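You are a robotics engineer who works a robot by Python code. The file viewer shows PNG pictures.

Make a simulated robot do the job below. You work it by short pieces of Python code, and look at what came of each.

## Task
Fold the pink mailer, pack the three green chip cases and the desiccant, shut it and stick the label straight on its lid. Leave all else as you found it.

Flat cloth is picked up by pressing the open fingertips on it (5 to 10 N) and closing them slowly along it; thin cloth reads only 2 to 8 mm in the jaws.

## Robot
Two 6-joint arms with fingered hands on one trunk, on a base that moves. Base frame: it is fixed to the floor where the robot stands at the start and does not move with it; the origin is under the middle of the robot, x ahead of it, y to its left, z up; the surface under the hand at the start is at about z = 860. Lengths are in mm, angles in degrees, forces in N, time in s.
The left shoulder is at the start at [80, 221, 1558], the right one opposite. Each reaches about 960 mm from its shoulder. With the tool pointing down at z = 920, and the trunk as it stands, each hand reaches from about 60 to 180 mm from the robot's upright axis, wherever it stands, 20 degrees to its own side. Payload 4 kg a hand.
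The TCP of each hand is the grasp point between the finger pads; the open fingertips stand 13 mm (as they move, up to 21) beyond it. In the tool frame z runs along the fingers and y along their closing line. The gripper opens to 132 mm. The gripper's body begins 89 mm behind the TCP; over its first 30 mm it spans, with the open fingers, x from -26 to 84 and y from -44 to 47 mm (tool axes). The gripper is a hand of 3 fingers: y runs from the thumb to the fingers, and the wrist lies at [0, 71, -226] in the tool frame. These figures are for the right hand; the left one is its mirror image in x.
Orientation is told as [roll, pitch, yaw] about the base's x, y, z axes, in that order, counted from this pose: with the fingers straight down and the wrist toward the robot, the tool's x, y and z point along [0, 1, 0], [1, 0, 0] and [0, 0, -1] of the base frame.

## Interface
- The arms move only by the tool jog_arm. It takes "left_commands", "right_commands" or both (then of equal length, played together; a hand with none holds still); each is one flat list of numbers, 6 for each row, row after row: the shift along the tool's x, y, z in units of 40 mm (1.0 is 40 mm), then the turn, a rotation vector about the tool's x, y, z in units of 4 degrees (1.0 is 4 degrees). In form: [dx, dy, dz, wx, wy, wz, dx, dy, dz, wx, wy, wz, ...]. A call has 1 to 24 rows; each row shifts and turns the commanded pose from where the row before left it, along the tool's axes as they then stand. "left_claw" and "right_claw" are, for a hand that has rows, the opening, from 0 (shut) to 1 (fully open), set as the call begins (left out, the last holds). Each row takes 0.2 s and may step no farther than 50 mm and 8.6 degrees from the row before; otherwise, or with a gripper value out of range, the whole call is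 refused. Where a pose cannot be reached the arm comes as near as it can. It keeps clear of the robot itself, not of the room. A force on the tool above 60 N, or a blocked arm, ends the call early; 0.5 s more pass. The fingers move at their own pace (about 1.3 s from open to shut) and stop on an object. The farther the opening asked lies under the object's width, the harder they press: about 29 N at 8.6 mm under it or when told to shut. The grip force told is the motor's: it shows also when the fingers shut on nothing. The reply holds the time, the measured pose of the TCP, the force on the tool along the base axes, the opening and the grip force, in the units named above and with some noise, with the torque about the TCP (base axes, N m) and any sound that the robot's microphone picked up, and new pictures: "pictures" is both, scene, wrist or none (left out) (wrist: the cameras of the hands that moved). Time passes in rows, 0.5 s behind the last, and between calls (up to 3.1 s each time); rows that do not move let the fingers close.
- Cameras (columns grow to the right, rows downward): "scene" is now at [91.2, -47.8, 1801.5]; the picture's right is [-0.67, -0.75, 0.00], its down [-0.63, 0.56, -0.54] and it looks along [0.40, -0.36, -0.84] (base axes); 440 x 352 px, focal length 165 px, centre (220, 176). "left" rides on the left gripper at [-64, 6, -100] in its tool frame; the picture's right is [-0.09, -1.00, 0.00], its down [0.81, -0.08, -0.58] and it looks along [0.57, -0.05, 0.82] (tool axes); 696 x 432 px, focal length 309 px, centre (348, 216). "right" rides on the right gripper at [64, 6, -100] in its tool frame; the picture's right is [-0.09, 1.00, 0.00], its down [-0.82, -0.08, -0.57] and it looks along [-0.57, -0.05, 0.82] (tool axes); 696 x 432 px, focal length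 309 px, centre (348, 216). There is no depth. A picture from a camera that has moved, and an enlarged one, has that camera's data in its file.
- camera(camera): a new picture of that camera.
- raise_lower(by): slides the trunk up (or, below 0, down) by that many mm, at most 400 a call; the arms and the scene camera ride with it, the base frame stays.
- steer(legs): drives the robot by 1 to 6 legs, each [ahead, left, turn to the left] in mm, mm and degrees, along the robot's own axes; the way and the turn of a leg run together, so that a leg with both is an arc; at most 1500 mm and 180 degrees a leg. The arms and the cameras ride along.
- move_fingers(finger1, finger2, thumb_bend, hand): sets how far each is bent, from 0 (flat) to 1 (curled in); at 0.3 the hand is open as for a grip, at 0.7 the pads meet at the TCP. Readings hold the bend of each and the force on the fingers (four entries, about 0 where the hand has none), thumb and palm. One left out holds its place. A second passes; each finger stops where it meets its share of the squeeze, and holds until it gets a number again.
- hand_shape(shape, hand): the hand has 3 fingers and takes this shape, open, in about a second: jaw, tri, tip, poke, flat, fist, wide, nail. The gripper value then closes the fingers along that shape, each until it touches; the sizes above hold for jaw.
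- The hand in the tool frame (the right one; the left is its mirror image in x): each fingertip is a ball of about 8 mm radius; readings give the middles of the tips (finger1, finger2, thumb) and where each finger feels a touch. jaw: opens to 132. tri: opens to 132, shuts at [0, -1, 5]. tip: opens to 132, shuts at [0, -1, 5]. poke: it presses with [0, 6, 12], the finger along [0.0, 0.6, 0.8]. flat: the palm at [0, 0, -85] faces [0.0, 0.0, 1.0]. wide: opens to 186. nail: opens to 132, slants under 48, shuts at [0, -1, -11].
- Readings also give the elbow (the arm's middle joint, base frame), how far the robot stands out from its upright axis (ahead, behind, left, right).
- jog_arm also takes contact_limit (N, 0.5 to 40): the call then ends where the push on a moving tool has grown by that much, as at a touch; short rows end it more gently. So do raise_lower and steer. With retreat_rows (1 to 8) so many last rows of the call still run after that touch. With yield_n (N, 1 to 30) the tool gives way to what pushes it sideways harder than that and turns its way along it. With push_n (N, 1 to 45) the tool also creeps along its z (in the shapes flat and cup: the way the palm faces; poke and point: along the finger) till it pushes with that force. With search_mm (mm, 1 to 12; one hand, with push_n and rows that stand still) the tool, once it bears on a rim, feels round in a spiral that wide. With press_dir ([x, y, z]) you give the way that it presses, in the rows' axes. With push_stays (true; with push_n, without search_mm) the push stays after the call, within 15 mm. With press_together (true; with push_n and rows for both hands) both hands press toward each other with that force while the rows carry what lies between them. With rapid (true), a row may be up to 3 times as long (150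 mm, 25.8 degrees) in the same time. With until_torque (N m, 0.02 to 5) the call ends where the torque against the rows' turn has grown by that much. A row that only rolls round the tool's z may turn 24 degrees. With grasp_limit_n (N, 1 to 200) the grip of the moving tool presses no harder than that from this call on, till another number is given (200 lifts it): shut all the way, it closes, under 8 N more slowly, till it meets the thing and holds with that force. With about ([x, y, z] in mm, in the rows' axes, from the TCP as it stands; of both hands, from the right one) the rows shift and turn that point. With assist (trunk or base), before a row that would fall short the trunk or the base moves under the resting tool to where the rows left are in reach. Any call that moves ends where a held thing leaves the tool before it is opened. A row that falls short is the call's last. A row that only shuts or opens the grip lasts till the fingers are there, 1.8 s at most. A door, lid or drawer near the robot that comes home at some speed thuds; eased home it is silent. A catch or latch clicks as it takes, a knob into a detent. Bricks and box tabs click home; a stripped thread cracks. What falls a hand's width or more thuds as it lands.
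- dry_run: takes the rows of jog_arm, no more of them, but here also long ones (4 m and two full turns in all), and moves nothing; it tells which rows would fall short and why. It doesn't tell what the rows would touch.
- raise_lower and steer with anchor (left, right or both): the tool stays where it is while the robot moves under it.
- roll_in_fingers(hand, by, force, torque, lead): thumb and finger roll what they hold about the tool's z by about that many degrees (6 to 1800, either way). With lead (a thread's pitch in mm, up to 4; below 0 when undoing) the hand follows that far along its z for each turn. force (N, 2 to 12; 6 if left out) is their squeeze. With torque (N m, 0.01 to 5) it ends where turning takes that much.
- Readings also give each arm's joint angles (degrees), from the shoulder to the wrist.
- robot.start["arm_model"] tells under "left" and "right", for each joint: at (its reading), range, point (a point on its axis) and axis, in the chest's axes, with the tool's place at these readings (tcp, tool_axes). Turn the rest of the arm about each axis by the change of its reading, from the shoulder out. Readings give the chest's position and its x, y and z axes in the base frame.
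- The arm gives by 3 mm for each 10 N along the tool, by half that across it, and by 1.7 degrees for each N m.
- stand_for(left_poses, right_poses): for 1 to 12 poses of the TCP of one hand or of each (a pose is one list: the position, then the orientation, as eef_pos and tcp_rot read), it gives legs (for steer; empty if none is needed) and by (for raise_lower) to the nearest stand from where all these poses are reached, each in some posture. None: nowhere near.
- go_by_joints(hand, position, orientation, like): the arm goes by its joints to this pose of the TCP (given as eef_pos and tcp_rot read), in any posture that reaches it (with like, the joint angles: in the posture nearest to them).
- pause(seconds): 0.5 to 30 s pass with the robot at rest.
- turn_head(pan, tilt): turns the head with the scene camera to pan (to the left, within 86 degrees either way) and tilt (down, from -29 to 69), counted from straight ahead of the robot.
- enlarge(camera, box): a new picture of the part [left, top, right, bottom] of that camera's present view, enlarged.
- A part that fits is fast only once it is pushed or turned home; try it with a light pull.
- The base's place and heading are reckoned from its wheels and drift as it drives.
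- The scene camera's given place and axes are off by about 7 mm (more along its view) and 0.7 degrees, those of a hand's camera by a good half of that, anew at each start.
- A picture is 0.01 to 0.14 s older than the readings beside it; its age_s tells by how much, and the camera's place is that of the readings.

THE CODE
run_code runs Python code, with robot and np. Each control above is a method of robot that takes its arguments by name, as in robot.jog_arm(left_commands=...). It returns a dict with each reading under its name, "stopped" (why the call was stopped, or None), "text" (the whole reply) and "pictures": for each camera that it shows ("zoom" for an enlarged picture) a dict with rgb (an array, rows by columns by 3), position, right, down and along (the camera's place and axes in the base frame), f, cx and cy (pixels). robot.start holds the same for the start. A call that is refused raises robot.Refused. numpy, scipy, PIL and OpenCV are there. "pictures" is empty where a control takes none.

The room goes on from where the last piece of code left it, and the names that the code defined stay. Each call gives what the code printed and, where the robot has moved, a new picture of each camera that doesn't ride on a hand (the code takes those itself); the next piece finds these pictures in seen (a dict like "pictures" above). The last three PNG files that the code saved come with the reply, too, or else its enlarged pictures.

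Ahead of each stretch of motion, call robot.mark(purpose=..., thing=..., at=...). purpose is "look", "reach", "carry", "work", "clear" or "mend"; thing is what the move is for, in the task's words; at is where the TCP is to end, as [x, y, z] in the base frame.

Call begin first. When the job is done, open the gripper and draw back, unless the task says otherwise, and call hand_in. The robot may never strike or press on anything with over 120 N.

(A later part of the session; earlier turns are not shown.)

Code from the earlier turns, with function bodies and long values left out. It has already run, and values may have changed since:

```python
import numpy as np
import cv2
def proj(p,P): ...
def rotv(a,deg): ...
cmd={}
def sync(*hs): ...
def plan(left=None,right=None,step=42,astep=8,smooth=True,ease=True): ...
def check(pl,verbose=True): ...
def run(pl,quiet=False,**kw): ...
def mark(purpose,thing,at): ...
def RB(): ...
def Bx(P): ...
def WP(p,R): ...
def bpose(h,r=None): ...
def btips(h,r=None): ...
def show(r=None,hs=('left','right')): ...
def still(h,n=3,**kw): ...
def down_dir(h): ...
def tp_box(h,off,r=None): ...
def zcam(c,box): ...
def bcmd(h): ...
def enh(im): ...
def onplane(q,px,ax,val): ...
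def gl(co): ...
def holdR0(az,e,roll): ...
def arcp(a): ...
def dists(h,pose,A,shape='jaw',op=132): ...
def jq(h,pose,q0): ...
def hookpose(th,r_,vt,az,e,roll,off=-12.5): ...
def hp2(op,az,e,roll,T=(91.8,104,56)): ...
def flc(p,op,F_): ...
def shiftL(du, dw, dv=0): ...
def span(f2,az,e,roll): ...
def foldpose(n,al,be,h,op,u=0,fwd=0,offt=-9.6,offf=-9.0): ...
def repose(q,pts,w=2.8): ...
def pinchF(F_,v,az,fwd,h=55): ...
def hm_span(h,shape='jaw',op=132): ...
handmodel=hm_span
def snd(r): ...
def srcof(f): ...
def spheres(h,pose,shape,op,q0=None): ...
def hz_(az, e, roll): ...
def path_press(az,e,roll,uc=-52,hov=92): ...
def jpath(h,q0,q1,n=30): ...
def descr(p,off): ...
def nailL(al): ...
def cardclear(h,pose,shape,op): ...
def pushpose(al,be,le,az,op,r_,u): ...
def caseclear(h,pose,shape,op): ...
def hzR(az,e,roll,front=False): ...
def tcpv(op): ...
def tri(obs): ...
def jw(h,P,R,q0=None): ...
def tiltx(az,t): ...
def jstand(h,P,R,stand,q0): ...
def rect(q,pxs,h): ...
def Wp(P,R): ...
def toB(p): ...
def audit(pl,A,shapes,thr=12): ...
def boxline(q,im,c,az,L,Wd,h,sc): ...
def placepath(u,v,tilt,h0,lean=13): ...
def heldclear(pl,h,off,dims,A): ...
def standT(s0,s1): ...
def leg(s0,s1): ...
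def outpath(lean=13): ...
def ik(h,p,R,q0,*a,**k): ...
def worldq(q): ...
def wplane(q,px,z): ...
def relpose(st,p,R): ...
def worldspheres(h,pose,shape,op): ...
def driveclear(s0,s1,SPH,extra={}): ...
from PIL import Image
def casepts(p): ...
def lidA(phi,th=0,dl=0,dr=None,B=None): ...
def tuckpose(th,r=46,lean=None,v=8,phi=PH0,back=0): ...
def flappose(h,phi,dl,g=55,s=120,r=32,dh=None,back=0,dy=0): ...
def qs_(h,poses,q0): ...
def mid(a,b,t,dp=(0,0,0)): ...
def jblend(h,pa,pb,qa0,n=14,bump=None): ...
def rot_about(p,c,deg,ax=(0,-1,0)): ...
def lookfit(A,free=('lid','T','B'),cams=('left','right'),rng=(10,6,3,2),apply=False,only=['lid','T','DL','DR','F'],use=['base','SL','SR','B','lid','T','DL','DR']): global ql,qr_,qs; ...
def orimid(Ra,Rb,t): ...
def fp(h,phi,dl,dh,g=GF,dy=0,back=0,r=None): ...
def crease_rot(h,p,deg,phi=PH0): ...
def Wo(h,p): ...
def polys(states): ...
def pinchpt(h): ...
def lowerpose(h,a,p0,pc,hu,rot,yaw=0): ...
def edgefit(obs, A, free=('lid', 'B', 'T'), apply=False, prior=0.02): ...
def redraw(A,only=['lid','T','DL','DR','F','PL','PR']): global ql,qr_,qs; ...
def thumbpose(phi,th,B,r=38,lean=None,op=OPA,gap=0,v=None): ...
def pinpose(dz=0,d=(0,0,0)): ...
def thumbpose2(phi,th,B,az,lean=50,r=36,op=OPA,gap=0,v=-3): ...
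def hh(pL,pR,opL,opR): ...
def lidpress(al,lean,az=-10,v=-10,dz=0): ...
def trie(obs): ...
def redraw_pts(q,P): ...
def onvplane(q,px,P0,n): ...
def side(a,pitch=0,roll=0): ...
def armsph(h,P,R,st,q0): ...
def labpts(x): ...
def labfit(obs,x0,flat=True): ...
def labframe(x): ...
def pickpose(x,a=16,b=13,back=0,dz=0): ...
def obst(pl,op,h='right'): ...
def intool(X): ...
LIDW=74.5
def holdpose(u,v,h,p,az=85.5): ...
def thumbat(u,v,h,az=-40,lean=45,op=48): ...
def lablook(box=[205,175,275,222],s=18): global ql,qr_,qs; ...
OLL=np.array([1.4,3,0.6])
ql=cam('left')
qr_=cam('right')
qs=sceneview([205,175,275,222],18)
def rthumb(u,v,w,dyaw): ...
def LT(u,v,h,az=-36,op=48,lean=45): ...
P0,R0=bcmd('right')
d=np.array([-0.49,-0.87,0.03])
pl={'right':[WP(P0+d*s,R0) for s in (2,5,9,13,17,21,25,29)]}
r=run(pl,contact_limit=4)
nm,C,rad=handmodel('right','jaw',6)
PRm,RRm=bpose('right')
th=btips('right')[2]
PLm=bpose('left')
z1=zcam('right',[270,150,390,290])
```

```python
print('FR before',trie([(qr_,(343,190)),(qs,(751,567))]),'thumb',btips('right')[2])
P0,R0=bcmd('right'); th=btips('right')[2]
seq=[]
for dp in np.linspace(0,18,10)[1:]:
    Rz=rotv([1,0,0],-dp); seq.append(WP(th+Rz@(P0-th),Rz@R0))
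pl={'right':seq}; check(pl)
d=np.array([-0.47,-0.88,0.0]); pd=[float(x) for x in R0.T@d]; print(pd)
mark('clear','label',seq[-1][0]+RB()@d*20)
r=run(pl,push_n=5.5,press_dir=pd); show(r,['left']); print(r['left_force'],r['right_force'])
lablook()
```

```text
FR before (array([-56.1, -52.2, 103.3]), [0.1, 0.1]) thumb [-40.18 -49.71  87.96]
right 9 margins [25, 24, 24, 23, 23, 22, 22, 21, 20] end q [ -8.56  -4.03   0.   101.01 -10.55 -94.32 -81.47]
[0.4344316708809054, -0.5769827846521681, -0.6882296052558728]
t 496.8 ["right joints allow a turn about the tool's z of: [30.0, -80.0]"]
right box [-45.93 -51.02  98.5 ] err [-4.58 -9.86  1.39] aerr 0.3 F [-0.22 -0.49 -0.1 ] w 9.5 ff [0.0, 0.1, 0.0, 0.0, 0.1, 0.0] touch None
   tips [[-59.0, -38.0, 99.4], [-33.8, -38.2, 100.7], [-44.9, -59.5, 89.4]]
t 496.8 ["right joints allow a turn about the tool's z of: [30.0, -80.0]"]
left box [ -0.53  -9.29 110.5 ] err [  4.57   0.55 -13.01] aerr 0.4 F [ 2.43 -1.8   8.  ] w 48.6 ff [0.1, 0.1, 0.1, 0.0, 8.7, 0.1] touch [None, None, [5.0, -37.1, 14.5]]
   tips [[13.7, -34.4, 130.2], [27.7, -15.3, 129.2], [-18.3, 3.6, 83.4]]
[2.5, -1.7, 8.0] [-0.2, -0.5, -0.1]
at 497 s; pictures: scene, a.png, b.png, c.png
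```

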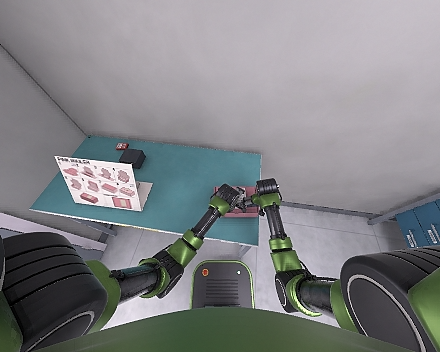

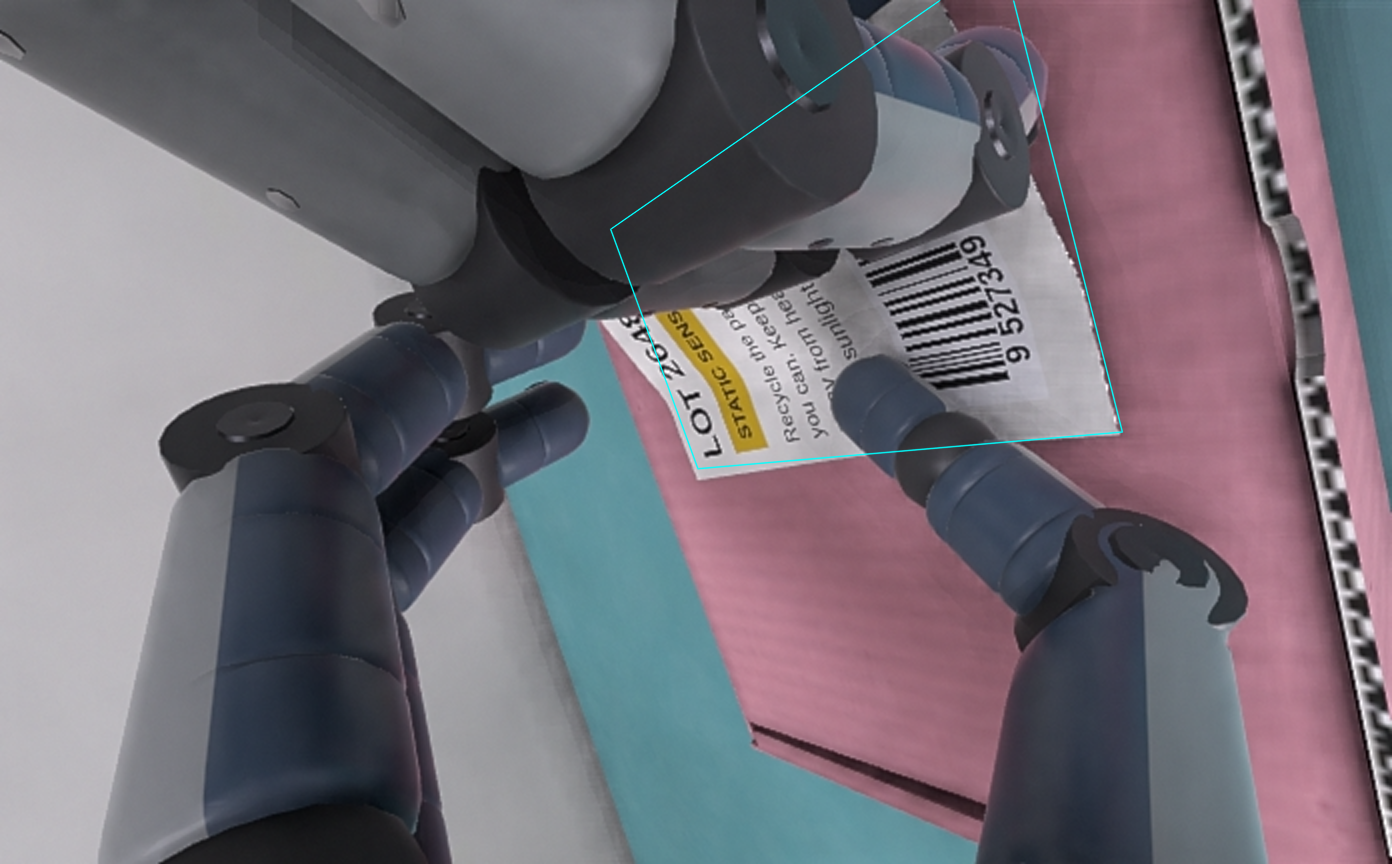

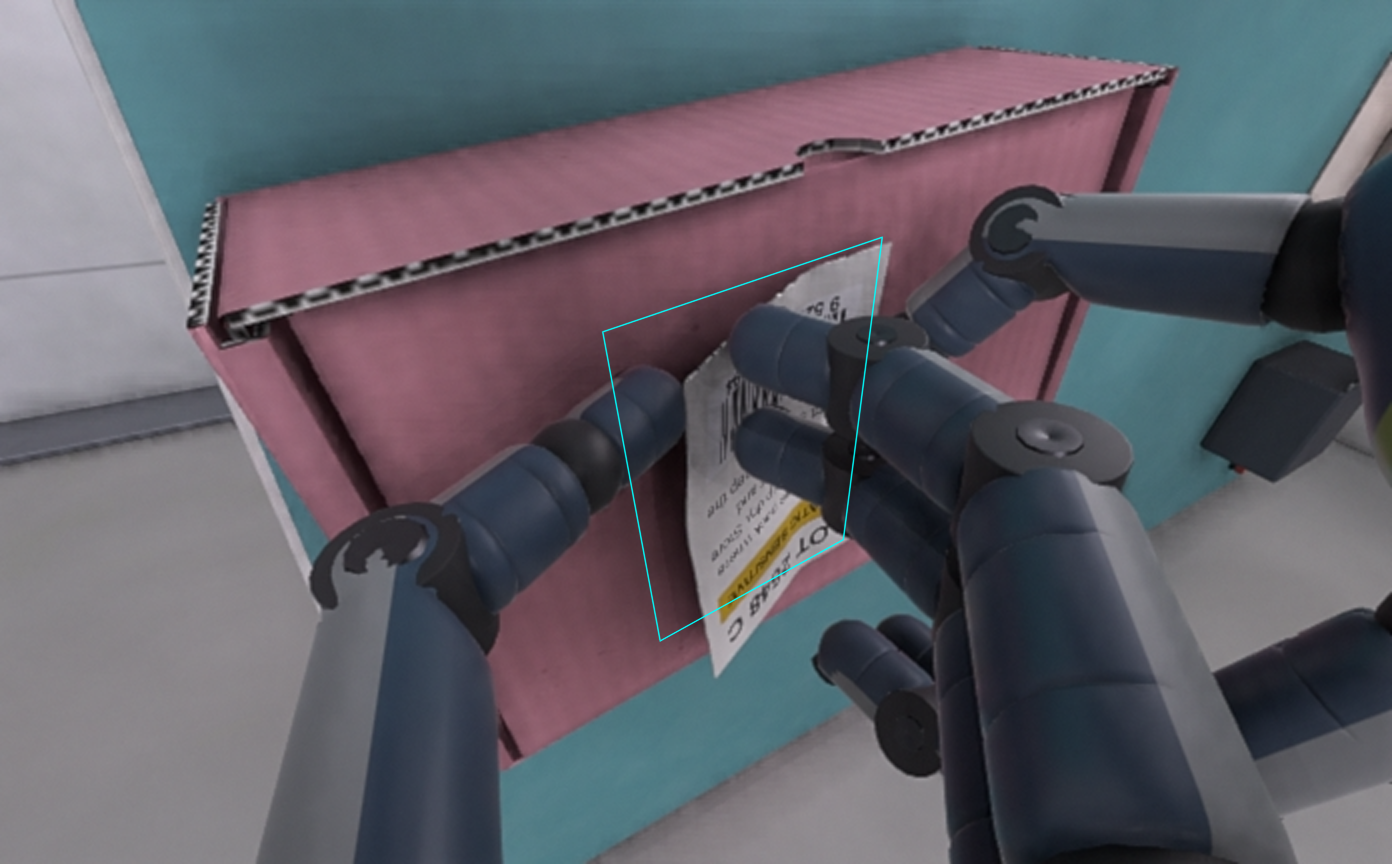

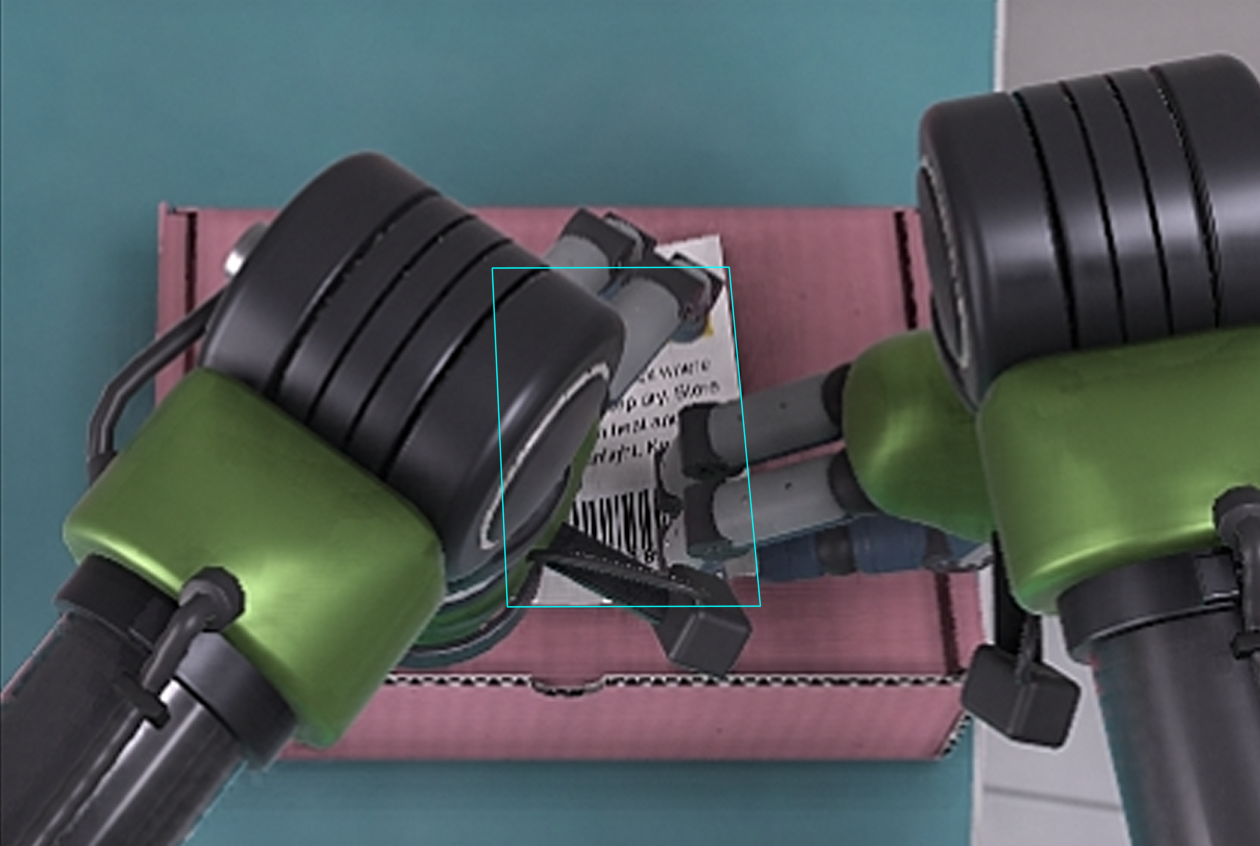

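```python
print('crease',onplane(ql,(332.5,200),2,75),'BL',onplane(ql,(348.5,239.5),2,75),'FL',onplane(ql,(560,216.5),2,74.5),onplane(qr_,(445.5,121),2,74.5))
sync('right')
offT=np.array([0,-12.2,4.3])
def RT(u,v,h,pitch=44,az=88):
    R=rotv([1,0,0],-pitch)@side(az); return (np.array([u,v,LIDW+8.8+h])-R@offT,R)
P0,R0=bcmd('right'); print(P0,R0.round(2),RT(-45,-59.5,6,60,86.5))
wps=[RT(-46.5,-68,8,57,87),RT(-47,-74,15,52,87.5),RT(-46.5,-66,24,47),RT(-45,-53,22,44)]
pl=plan(right=[WP(*p) for p in wps],step=10,astep=4); check(pl)
PLm=bpose('left'); print([hh(PLm,(Bx(b[0]),RB().T@b[1]),48,8)[:3] for b in pl['right']])
print(hh(PLm,RT(-45,-51,0),48,8))
```

```text
crease [60.3  -5.87 75.  ] BL [58.78 20.78 75.  ] FL [-56.78  17.74  74.5 ] [-55.04  20.89  74.5 ]
[-45.93 -51.02  98.5 ] [[-1.   -0.03  0.07]
 [ 0.01  0.87  0.5 ]
 [-0.08  0.5  -0.86]] (array([-45.26, -51.08,  99.12]), array([[-1.  ,  0.  ,  0.06],
       [ 0.03,  0.87,  0.5 ],
       [-0.05,  0.5 , -0.86]]))
right 7 margins [20, 19, 19, 18, 18, 19, 19] end q [  2.38  -3.56   0.   100.15   6.   -95.41 -90.65]
[('cam', 'f1', 20), ('cam', 'f1', 23), ('cam', 'f1', 25), ('cam', 'f1', 23), ('cam', 'f1', 20), ('cam', 'f1', 18), ('cam', 'f1', 17)]
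('f1', 'f2', 23, 25, 23)
at 497 s; pictures: none, as the robot has not moved
```

```python
mark('reach','label',pl['right'][-1][0])
r=run(pl); show(r,['left'])
lablook()
```

```text
t 498.7 ["right joints allow a turn about the tool's z of: [30.0, -70.0]"]
right box [-45.13 -46.25 118.6 ] err [0.02 1.37 1.54] aerr 0.4 F [0.24 0.99 0.1 ] w 9.5 ff [0.0, 0.1, 0.1, 0.0, 0.0, 0.0] touch None
   tips [[-58.0, -34.0, 123.6], [-32.8, -34.4, 123.6], [-44.6, -51.9, 107.5]]
t 498.7 ["right joints allow a turn about the tool's z of: [30.0, -70.0]"]
left box [ -0.81  -8.88 110.  ] err [  4.28   0.96 -13.51] aerr 0.3 F [-0.25 -1.29  9.2 ] w 48.0 ff [0.1, 0.1, 0.1, 0.0, 9.3, 0.0] touch [None, None, [4.9, -36.2, 14.9]]
   tips [[13.4, -34.0, 129.7], [27.5, -14.9, 128.6], [-17.5, 3.8, 83.7]]
at 499 s; pictures: scene, a.png, b.png, c.png
```

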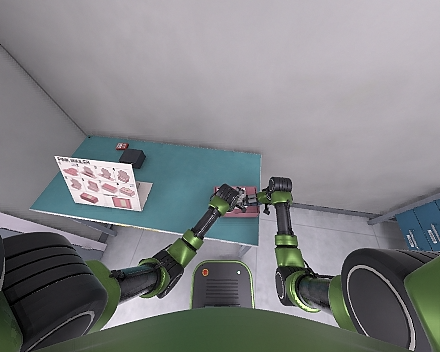

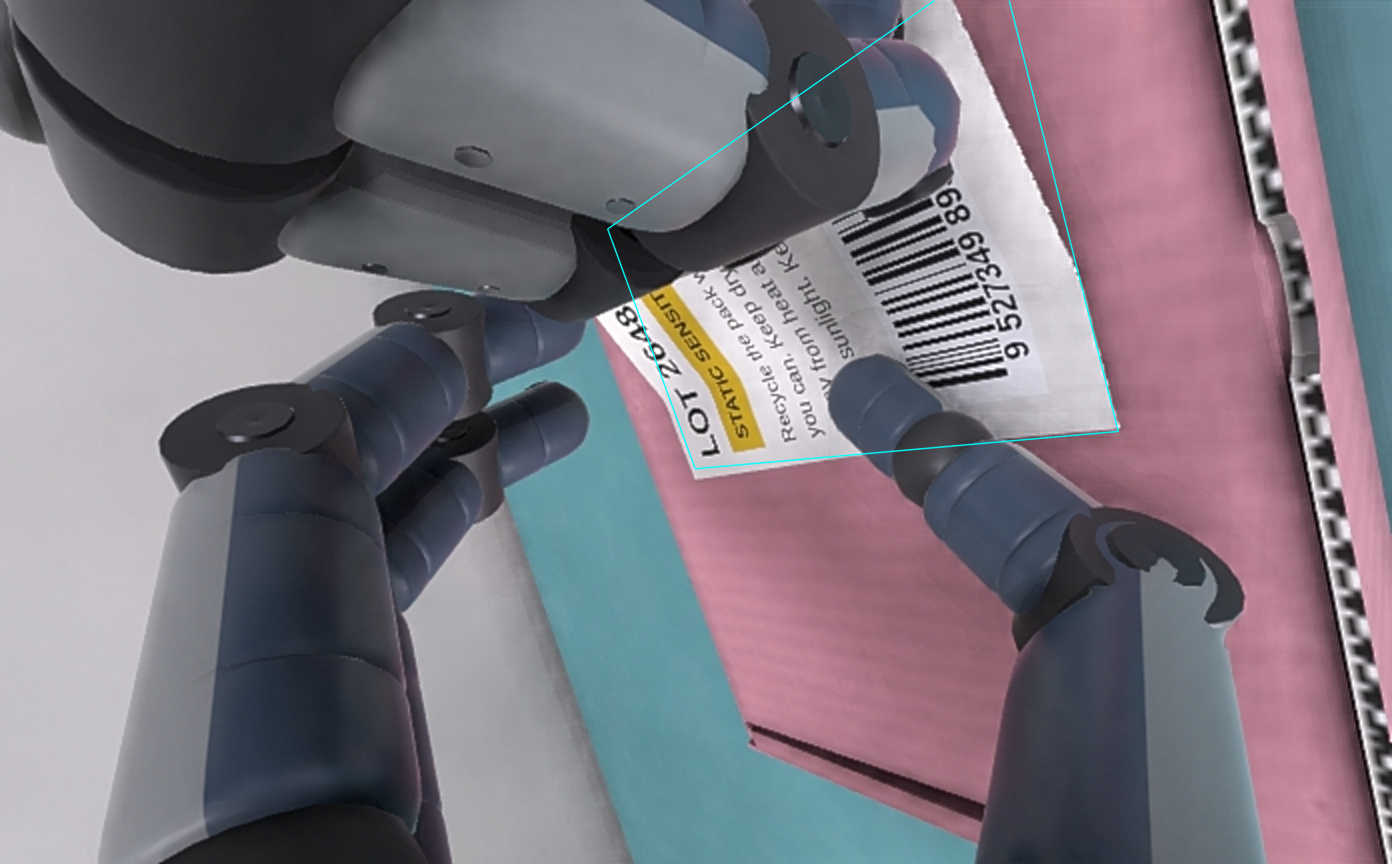

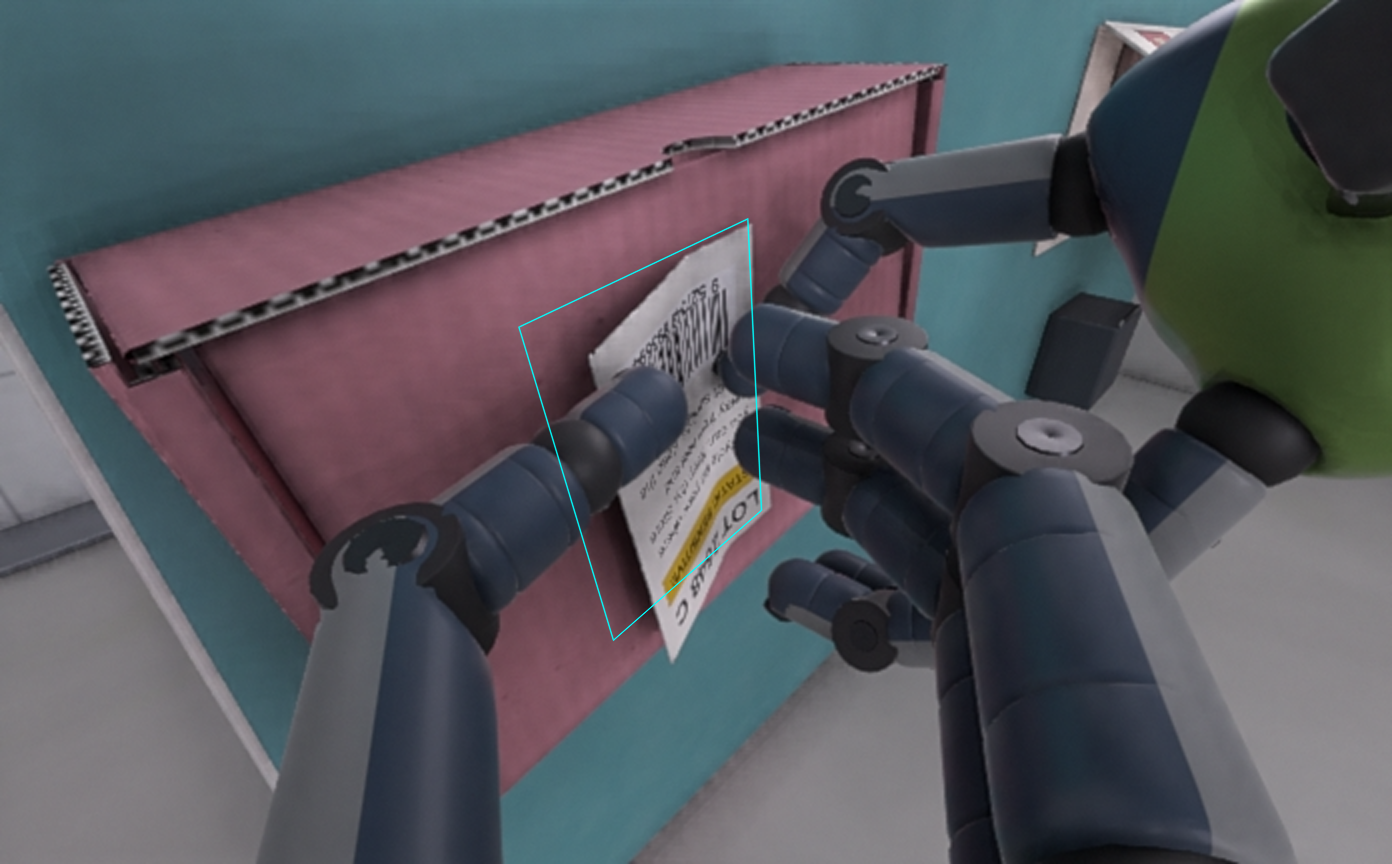

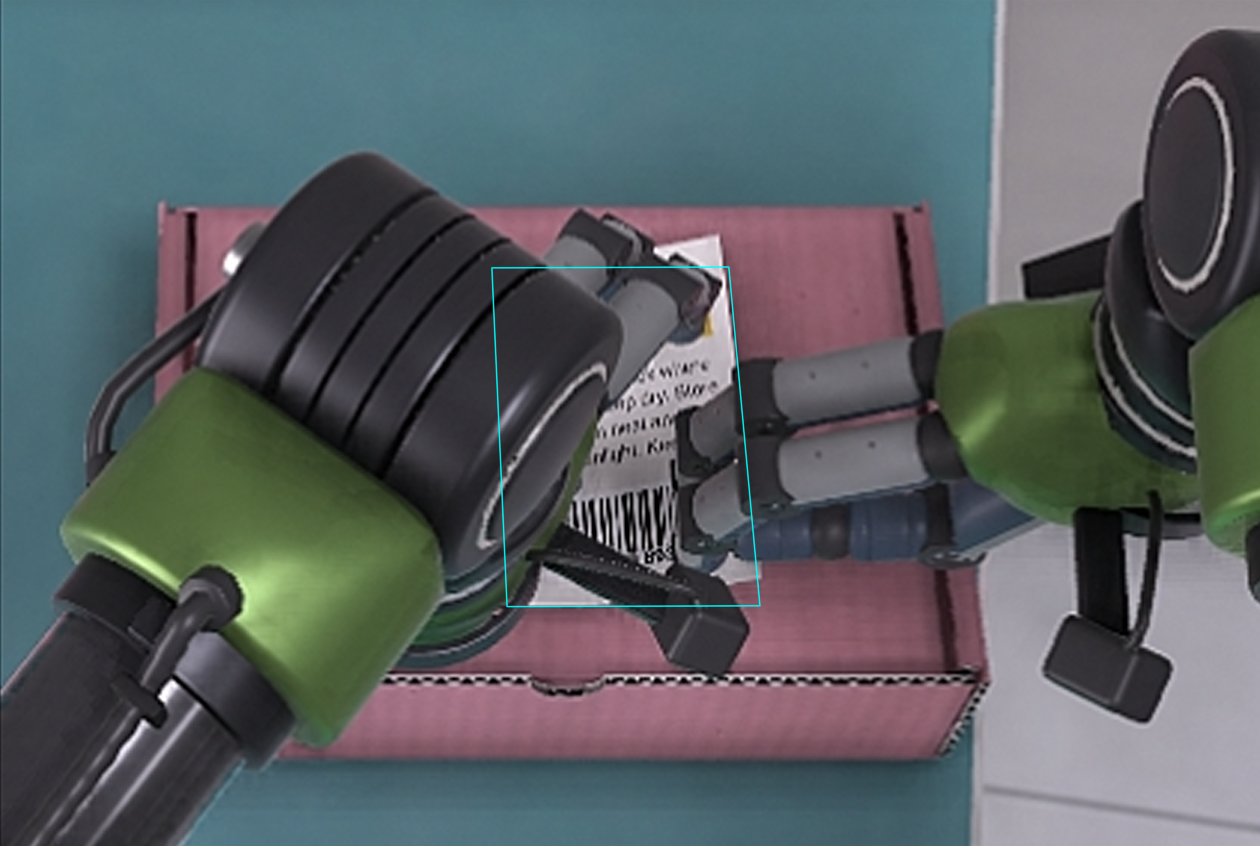

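```python
print('FR',trie([(qr_,(295,178)),(qs,(761,579))]),'BR',trie([(qr_,(336,331)),(qs,(720,235))]))
for px in ((778,275),(780,575),(750,755)): print(onplane(z1,np.array(px)/2,1,-52.5))
PLm,RLm=bpose('left'); Pc,Rc=bcmd('left'); cmd['left']=WP(np.array([Pc[0]+1,Pc[1]-1,PLm[2]-3]),Rc)
PL0,RL0=bcmd('left')
wl=[(PL0+np.array([0,1,11.]),RL0),LT(-18,30,19,az=-44,op=40),LT(-19,75,17,az=-58,op=20),LT(-20,98,5,az=-65,op=14)]
wr=[RT(-44,-52,23,46),RT(-36,-44,23,52),RT(-22,-31,19,58),RT(-13,-23,12,62)]
pl=plan(left=[WP(*p) for p in wl],right=[WP(*p) for p in wr],step=16,astep=5); check(pl)
N=len(pl['left'])
print([hh((Bx(a[0])+OLL,RB().T@a[1]),(Bx(b[0]),RB().T@b[1]),max(14,48-12*i),9)[:3] for i,(a,b) in enumerate(zip(pl['left'],pl['right']))])
pH=thumbat(-20,98,0,az=-65,op=14)
for u in (-45,0,45): print(hh(pH,RT(u,5,0,62),14,9),hh(pH,RT(u,-55,0,62),14,9))
```

```text
FR (array([-56.5, -56.2,  96. ]), [0.4, 0.4]) BR (array([ 57.1, -52.5,  95.5]), [0.9, 0.9])
[-54.39 -52.5  103.58]
[-29.65 -52.5  101.09]
[ -8.07 -52.5   95.83]
left 9 margins [23, 22, 22, 21, 22, 22, 22, 23, 24] end q [-17.49  -2.97   0.    97.19   3.79 -90.91 -47.06]
right 9 margins [19, 18, 17, 17, 16, 16, 16, 15, 15] end q [-12.76   2.76   0.    95.23 -12.27 -99.03 -78.22]
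[('f1', 'f2', 18), ('f1', 'f2', 19), ('f1', 'f2', 19), ('f1', 'f2', 23), ('f1', 'f2', 29), ('f1', 'f2', 37), ('f1', 'f1', 46), ('f1', 'f1', 52), ('f1', 'f1', 55)]
('f1', 'f2', 28, 24, 16) ('f1', 'f2', 87, 24, 18)
('f1', 'f1', 27, 24, 17) ('f1tip', 'f1', 86, 24, 19)
('f2', 'f1', 45, 24, 20) ('f1tip', 'f1', 99, 24, 20)
at 499 s; pictures: none, as the robot has not moved
```

```python
wr=[RT(-44,-52,23,46),RT(-34,-43,23,52),RT(-15,-29,19,58),RT(0,-22,11,62)]
pl=plan(left=[WP(*p) for p in wl],right=[WP(*p) for p in wr],step=16,astep=5); check(pl)
print([hh((Bx(a[0])+OLL,RB().T@a[1]),(Bx(b[0]),RB().T@b[1]),max(14,48-12*i),9)[2] for i,(a,b) in enumerate(zip(pl['left'],pl['right']))])
mark('reach','label',pl['right'][-1][0])
r=run(pl,left_claw=14/132)
lablook()
```

```text
left 9 margins [23, 22, 22, 21, 22, 22, 22, 23, 24] end q [-17.49  -2.97   0.    97.19   3.79 -90.91 -47.06]
right 9 margins [19, 18, 17, 17, 16, 16, 16, 16, 16] end q [-12.51   4.74   0.    92.72 -12.25 -98.46 -78.35]
[18, 18, 15, 18, 25, 35, 42, 50, 54]
t 501.0 ["left joints allow a turn about the tool's z of: [100.0, -230.0]", "right joints allow a turn about the tool's z of: [30.0, -90.0]"]
left box [-17.2  91.7 100.2] err [ 0.77  4.07 -1.29] aerr 0.3 F [-0.37  0.62 -0.5 ] w 13.3 ff [0.0, 0.0, 0.0, 0.1, 0.0, 0.0] touch None
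   tips [[-20.9, 73.7, 106.2], [-0.7, 84.6, 107.3], [-20.5, 99.2, 86.3]]
right box [  0.17 -11.73 103.  ] err [ 0.32  1.52 -0.82] aerr 0.4 F [ 0.39 -0.22  0.3 ] w 9.5 ff [0.0, 0.1, 0.1, 0.0, 0.0, 0.1] touch None
   tips [[-12.7, 1.4, 104.2], [12.5, 1.1, 104.2], [0.6, -20.5, 94.1]]
at 501 s; pictures: scene, a.png, b.png, c.png
```

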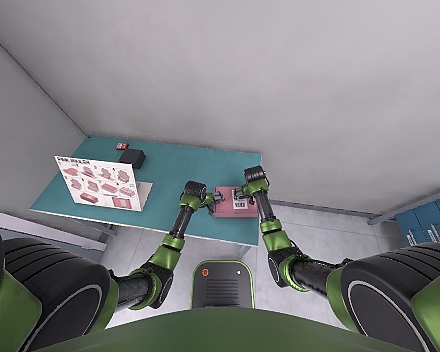

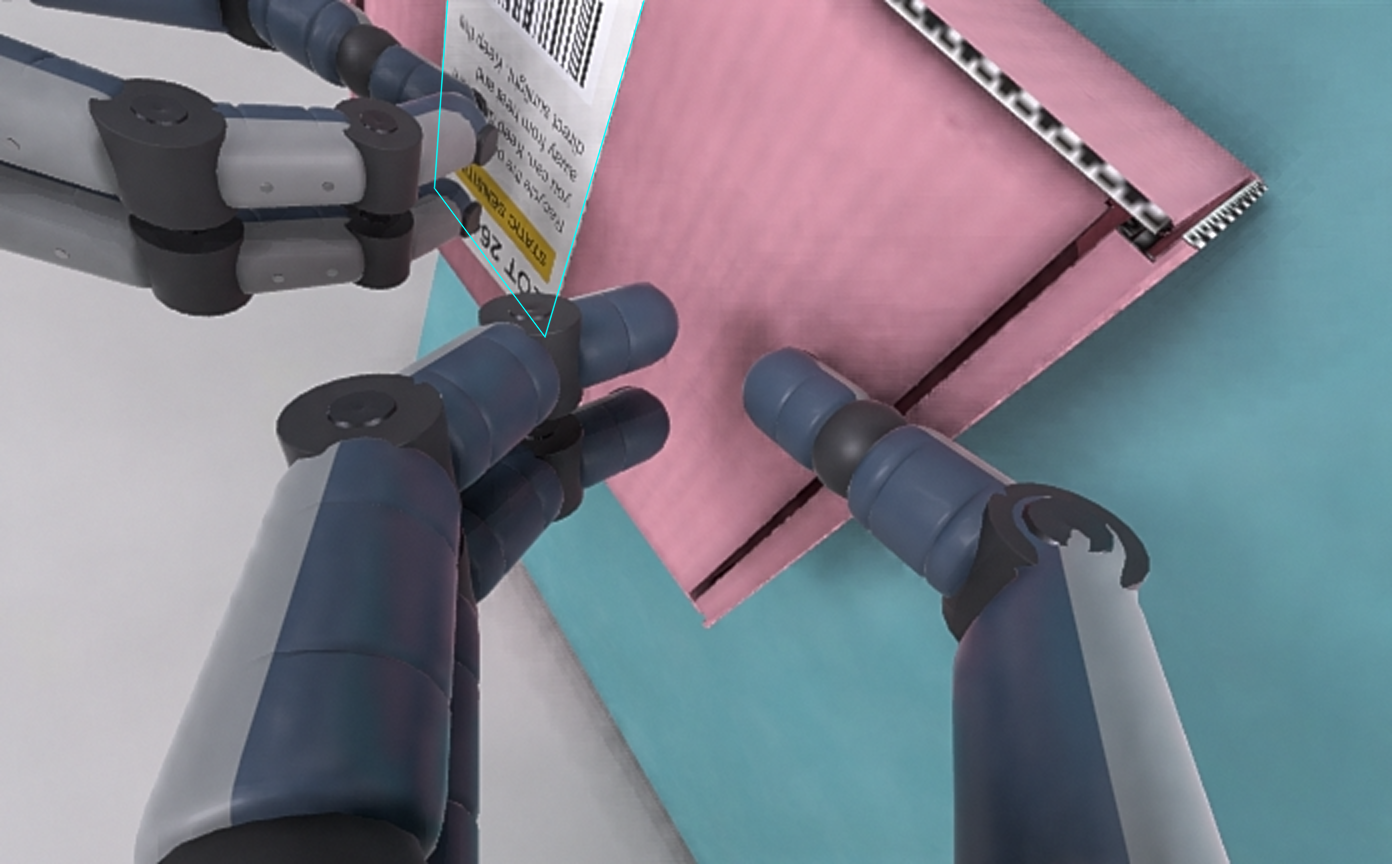

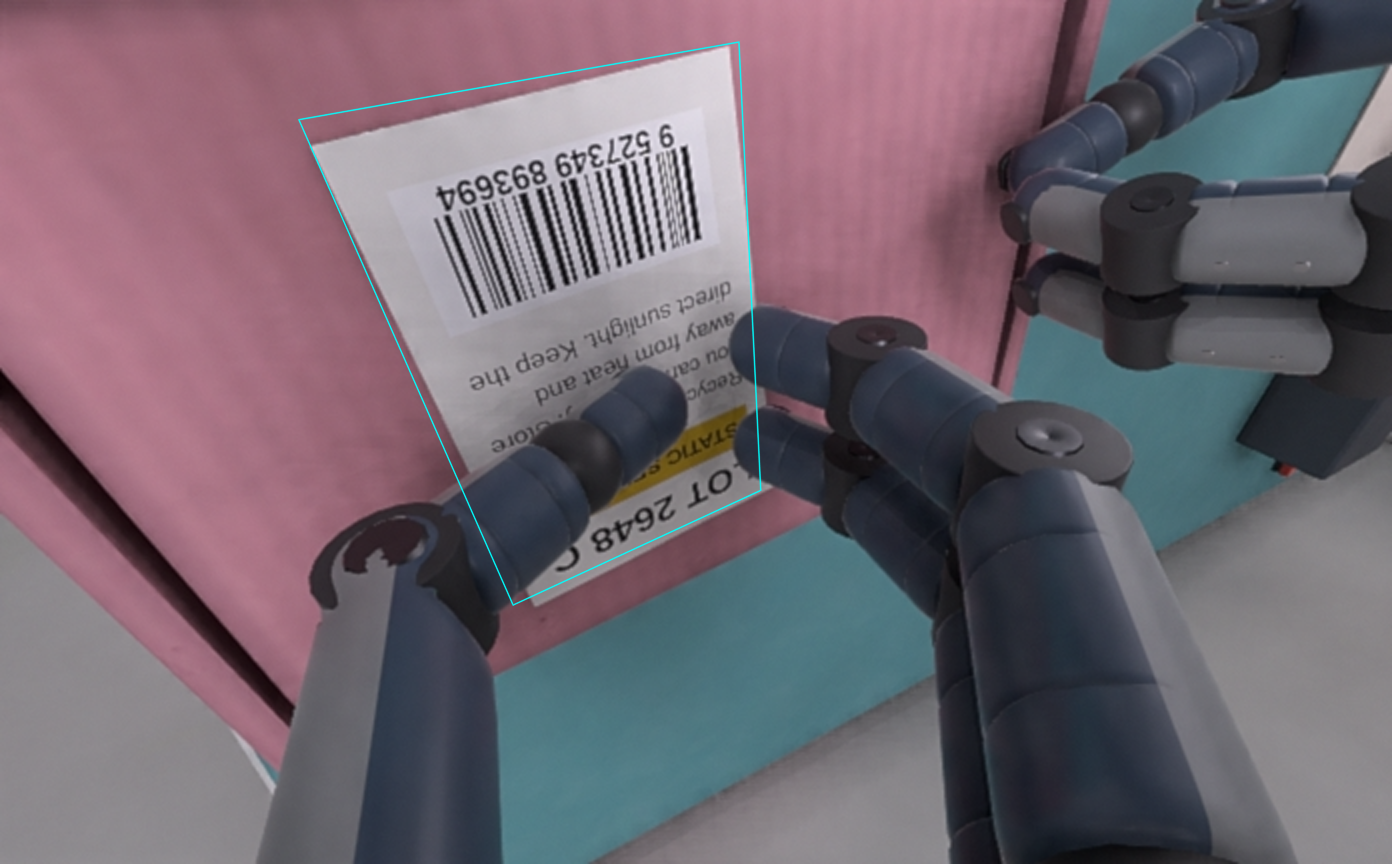

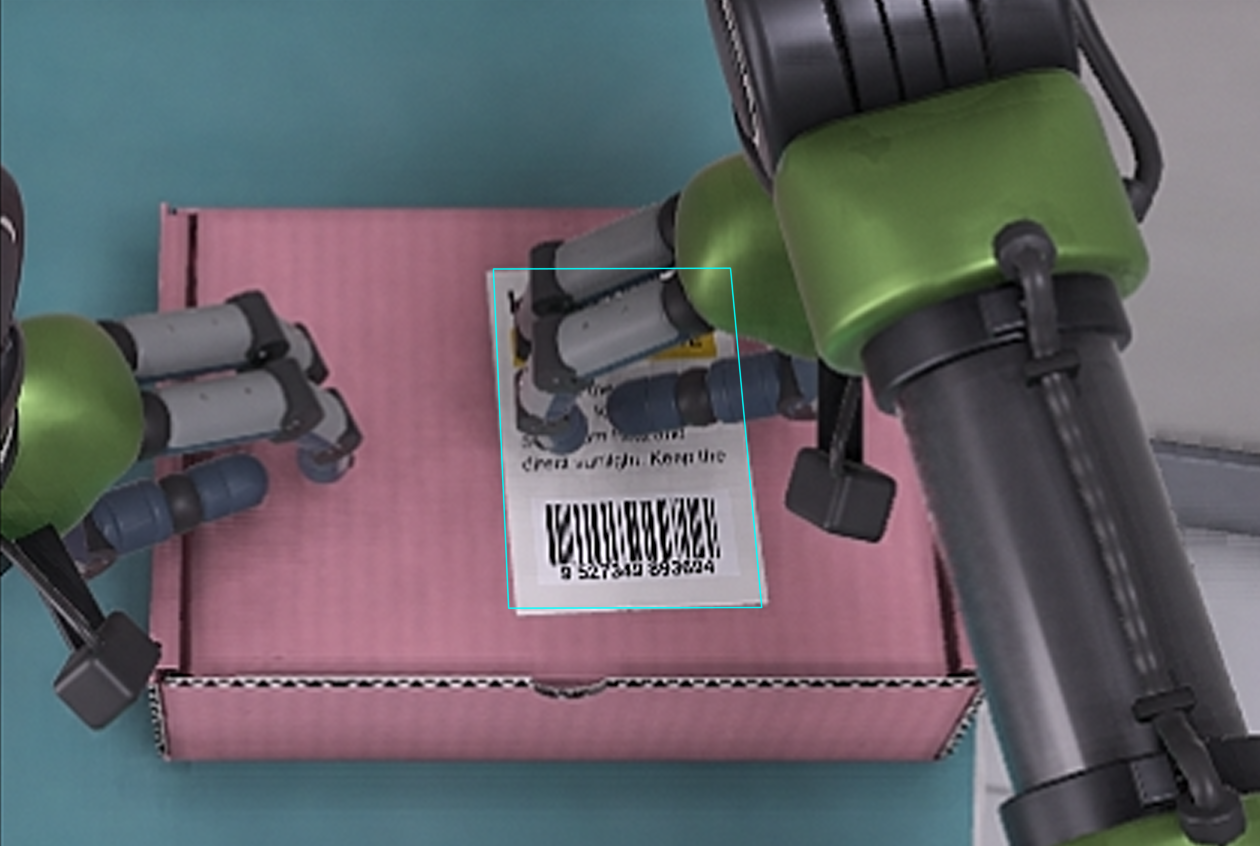

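```python
def edgeline(q,A,B,w=74.5,half=4.0,kind='white',n=40,lo=0.05,hi=0.95,skip=None):
    # fit an edge near segment A-B (box coords, plane w); normal points to the right of A->B
    A=np.array(A,float);B=np.array(B,float);t=(B-A)/np.linalg.norm(B-A);nr=np.array([t[1],-t[0]])
    im=q['rgb'].astype(np.float32); out=[]
    ss=np.linspace(-half,half,81)
    for s in np.linspace(lo,hi,n):
        P=A+(B-A)*s; X=np.c_[P+ss[:,None]*nr,np.full(len(ss),w)]; uv,d=proj(q,X)
        if (uv<2).any() or (uv[:,0]>im.shape[1]-2).any() or (uv[:,1]>im.shape[0]-2).any(): continue
        c=cv2.remap(im,(uv[None,:,0]-.5).astype(np.float32),(uv[None,:,1]-.5).astype(np.float32),cv2.INTER_LINEAR)[0]
        pk=(c[:,0]-c[:,1])/(c.sum(1)+1)
        a,b=pk[:8].mean(),pk[-8:].mean()
        if max(a,b)<0.07 or abs(a-b)<0.06: continue
        if kind=='white':
            e=c[:8] if a<b else c[-8:]
            if e.mean()<125 or abs(min(a,b))>0.03: continue
            g=c[:,1]; a,b=g[:8].mean(),g[-8:].mean()
        else: g=pk
        m=(g-a)/(b-a); j=np.argmax(m>.5)
        if j==0: continue
        out.append((s*np.linalg.norm(B-A),ss[j-1]+(ss[j]-ss[j-1])*(.5-m[j-1])/(m[j]-m[j-1])))
    out=np.array(out)
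    if len(out)<5: return None
    k=np.ones(len(out),bool)
    for _ in range(3):
        p=np.polyfit(out[k,0],out[k,1],1); e=out[:,1]-np.polyval(p,out[:,0]); k=np.abs(e)<max(.3,2*e[k].std())
    L=np.linalg.norm(B-A)
    return dict(n=int(k.sum()),span=round(float(np.ptp(out[k,0]))),yaw=round(float(np.degrees(np.arctan2(t[1],t[0])-np.arctan(p[0]))+45)%90-45,2),mid=(A+t*L/2+nr*np.polyval(p,L/2)).round(1).tolist(),rms=round(float(e[k].std()),2))
def labmeas(cams):
    for nm,q in cams:
        print(nm)
        for en,A,B in (('left',(-57,17.6),(57,17.6)),('right',(-57,-58.6),(57,-58.6)),('front',(-57.15,-58.6),(-57.15,17.6)),('back',(57.15,-58.6),(57.15,17.6))):
            print('   label',en,edgeline(q,A,B,half=6))
        print('   box back',edgeline(q,(80.5,-105),(80.5,105),kind='teal',half=6,n=80))
        print('   box front bottom',edgeline(q,(-80,-115),(-80,115),w=0,kind='teal',half=6,n=80))
        print('   box left',edgeline(q,(-70,125),(70,125),kind='teal',half=6,n=60))
labmeas((('scene',qs),('right',qr_),('left',ql)))
```

```text
scene
   label left {'n': 21, 'span': 103, 'yaw': 2.29, 'mid': [0.0, 17.8], 'rms': 0.09}
   label right {'n': 22, 'span': 82, 'yaw': 2.15, 'mid': [0.0, -58.7], 'rms': 0.08}
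   label front {'n': 40, 'span': 69, 'yaw': 2.72, 'mid': [-57.9, -20.5], 'rms': 0.11}
   label back None
   box back {'n': 50, 'span': 117, 'yaw': -0.22, 'mid': [79.5, 0.0], 'rms': 0.07}
   box front bottom {'n': 80, 'span': 207, 'yaw': -0.25, 'mid': [-80.3, 0.0], 'rms': 0.07}
   box left {'n': 23, 'span': 126, 'yaw': -0.13, 'mid': [0.0, 125.5], 'rms': 0.17}
right
   label left {'n': 19, 'span': 47, 'yaw': 3.67, 'mid': [0.0, 19.0], 'rms': 0.06}
   label right {'n': 25, 'span': 63, 'yaw': 2.41, 'mid': [0.0, -56.4], 'rms': 0.03}
   label front {'n': 40, 'span': 69, 'yaw': 2.55, 'mid': [-55.2, -20.5], 'rms': 0.03}
   label back {'n': 17, 'span': 63, 'yaw': 2.79, 'mid': [60.1, -20.5], 'rms': 0.1}
   box back {'n': 45, 'span': 105, 'yaw': -0.28, 'mid': [80.3, 0.0], 'rms': 0.09}
   box front bottom None
   box left {'n': 25, 'span': 111, 'yaw': -0.07, 'mid': [0.0, 126.4], 'rms': 0.23}
left
   label left {'n': 27, 'span': 68, 'yaw': 0.92, 'mid': [0.0, 18.4], 'rms': 0.18}
   label right {'n': 5, 'span': 11, 'yaw': -1.35, 'mid': [0.0, -58.9], 'rms': 0.12}
   label front None
   label back None
   box back {'n': 23, 'span': 141, 'yaw': -0.38, 'mid': [81.7, 0.0], 'rms': 0.09}
   box front bottom {'n': 12, 'span': 29, 'yaw': 0.03, 'mid': [-79.6, 0.0], 'rms': 0.03}
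   box left {'n': 44, 'span': 126, 'yaw': -0.08, 'mid': [0.0, 126.5], 'rms': 0.06}
at 501 s; pictures: none, as the robot has not moved
```

```python
mark('work','mailer',cmd['left'][0]+np.array([0,0,-4.]))
r=still('left',6,push_n=10,press_dir=down_dir('left'),push_stays=True); show(r,['left'])
ORR=np.array([0.3,1.3,-0.3])
def RTc(u,v,h,pitch=62,az=88):
    p=RT(u,v,h,pitch,az); return WP(p[0]-ORR,p[1])
pl=plan(right=[RTc(-20,-44,12),RTc(-42,-62,8),RTc(-47,-65,2.5)],step=18); check(pl)
mark('reach','label',pl['right'][-1][0])
r=run(pl)
lablook()
z1=zcam('right',[260,130,400,250]); Image.fromarray(z1['rgb']).resize((1392,864)).save('a.png')
```

```text
t 502.9 ["left joints allow a turn about the tool's z of: [100.0, -230.0]"]
left box [-18.2   91.64  95.  ] err [-0.24  4.01 -6.49] aerr 0.4 F [-1.89  0.73  6.85] w 12.6 ff [0.0, 0.0, 0.0, 0.0, 12.4, 0.0] touch [None, None, [0.5, -33.0, -6.7]]
   tips [[-21.8, 73.6, 100.9], [-1.6, 84.6, 102.0], [-21.5, 99.3, 81.7]]
right 6 margins [16, 16, 16, 16, 17, 17] end q [ -7.06  -3.6    0.   100.74 -12.24 -97.04 -83.62]
t 504.7 ["right joints allow a turn about the tool's z of: [30.0, -80.0]"]
right box [-47.57 -56.86  96.2 ] err [-0.12  0.69  0.58] aerr 0.3 F [-0.2  -0.09  0.8 ] w 9.5 ff [0.0, 0.0, 0.1, 0.0, 0.0, 0.0] touch None
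   tips [[-60.4, -43.7, 97.3], [-35.2, -44.1, 97.3], [-47.1, -65.7, 87.4]]
at 505 s; pictures: scene, b.png, c.png, a.png
```

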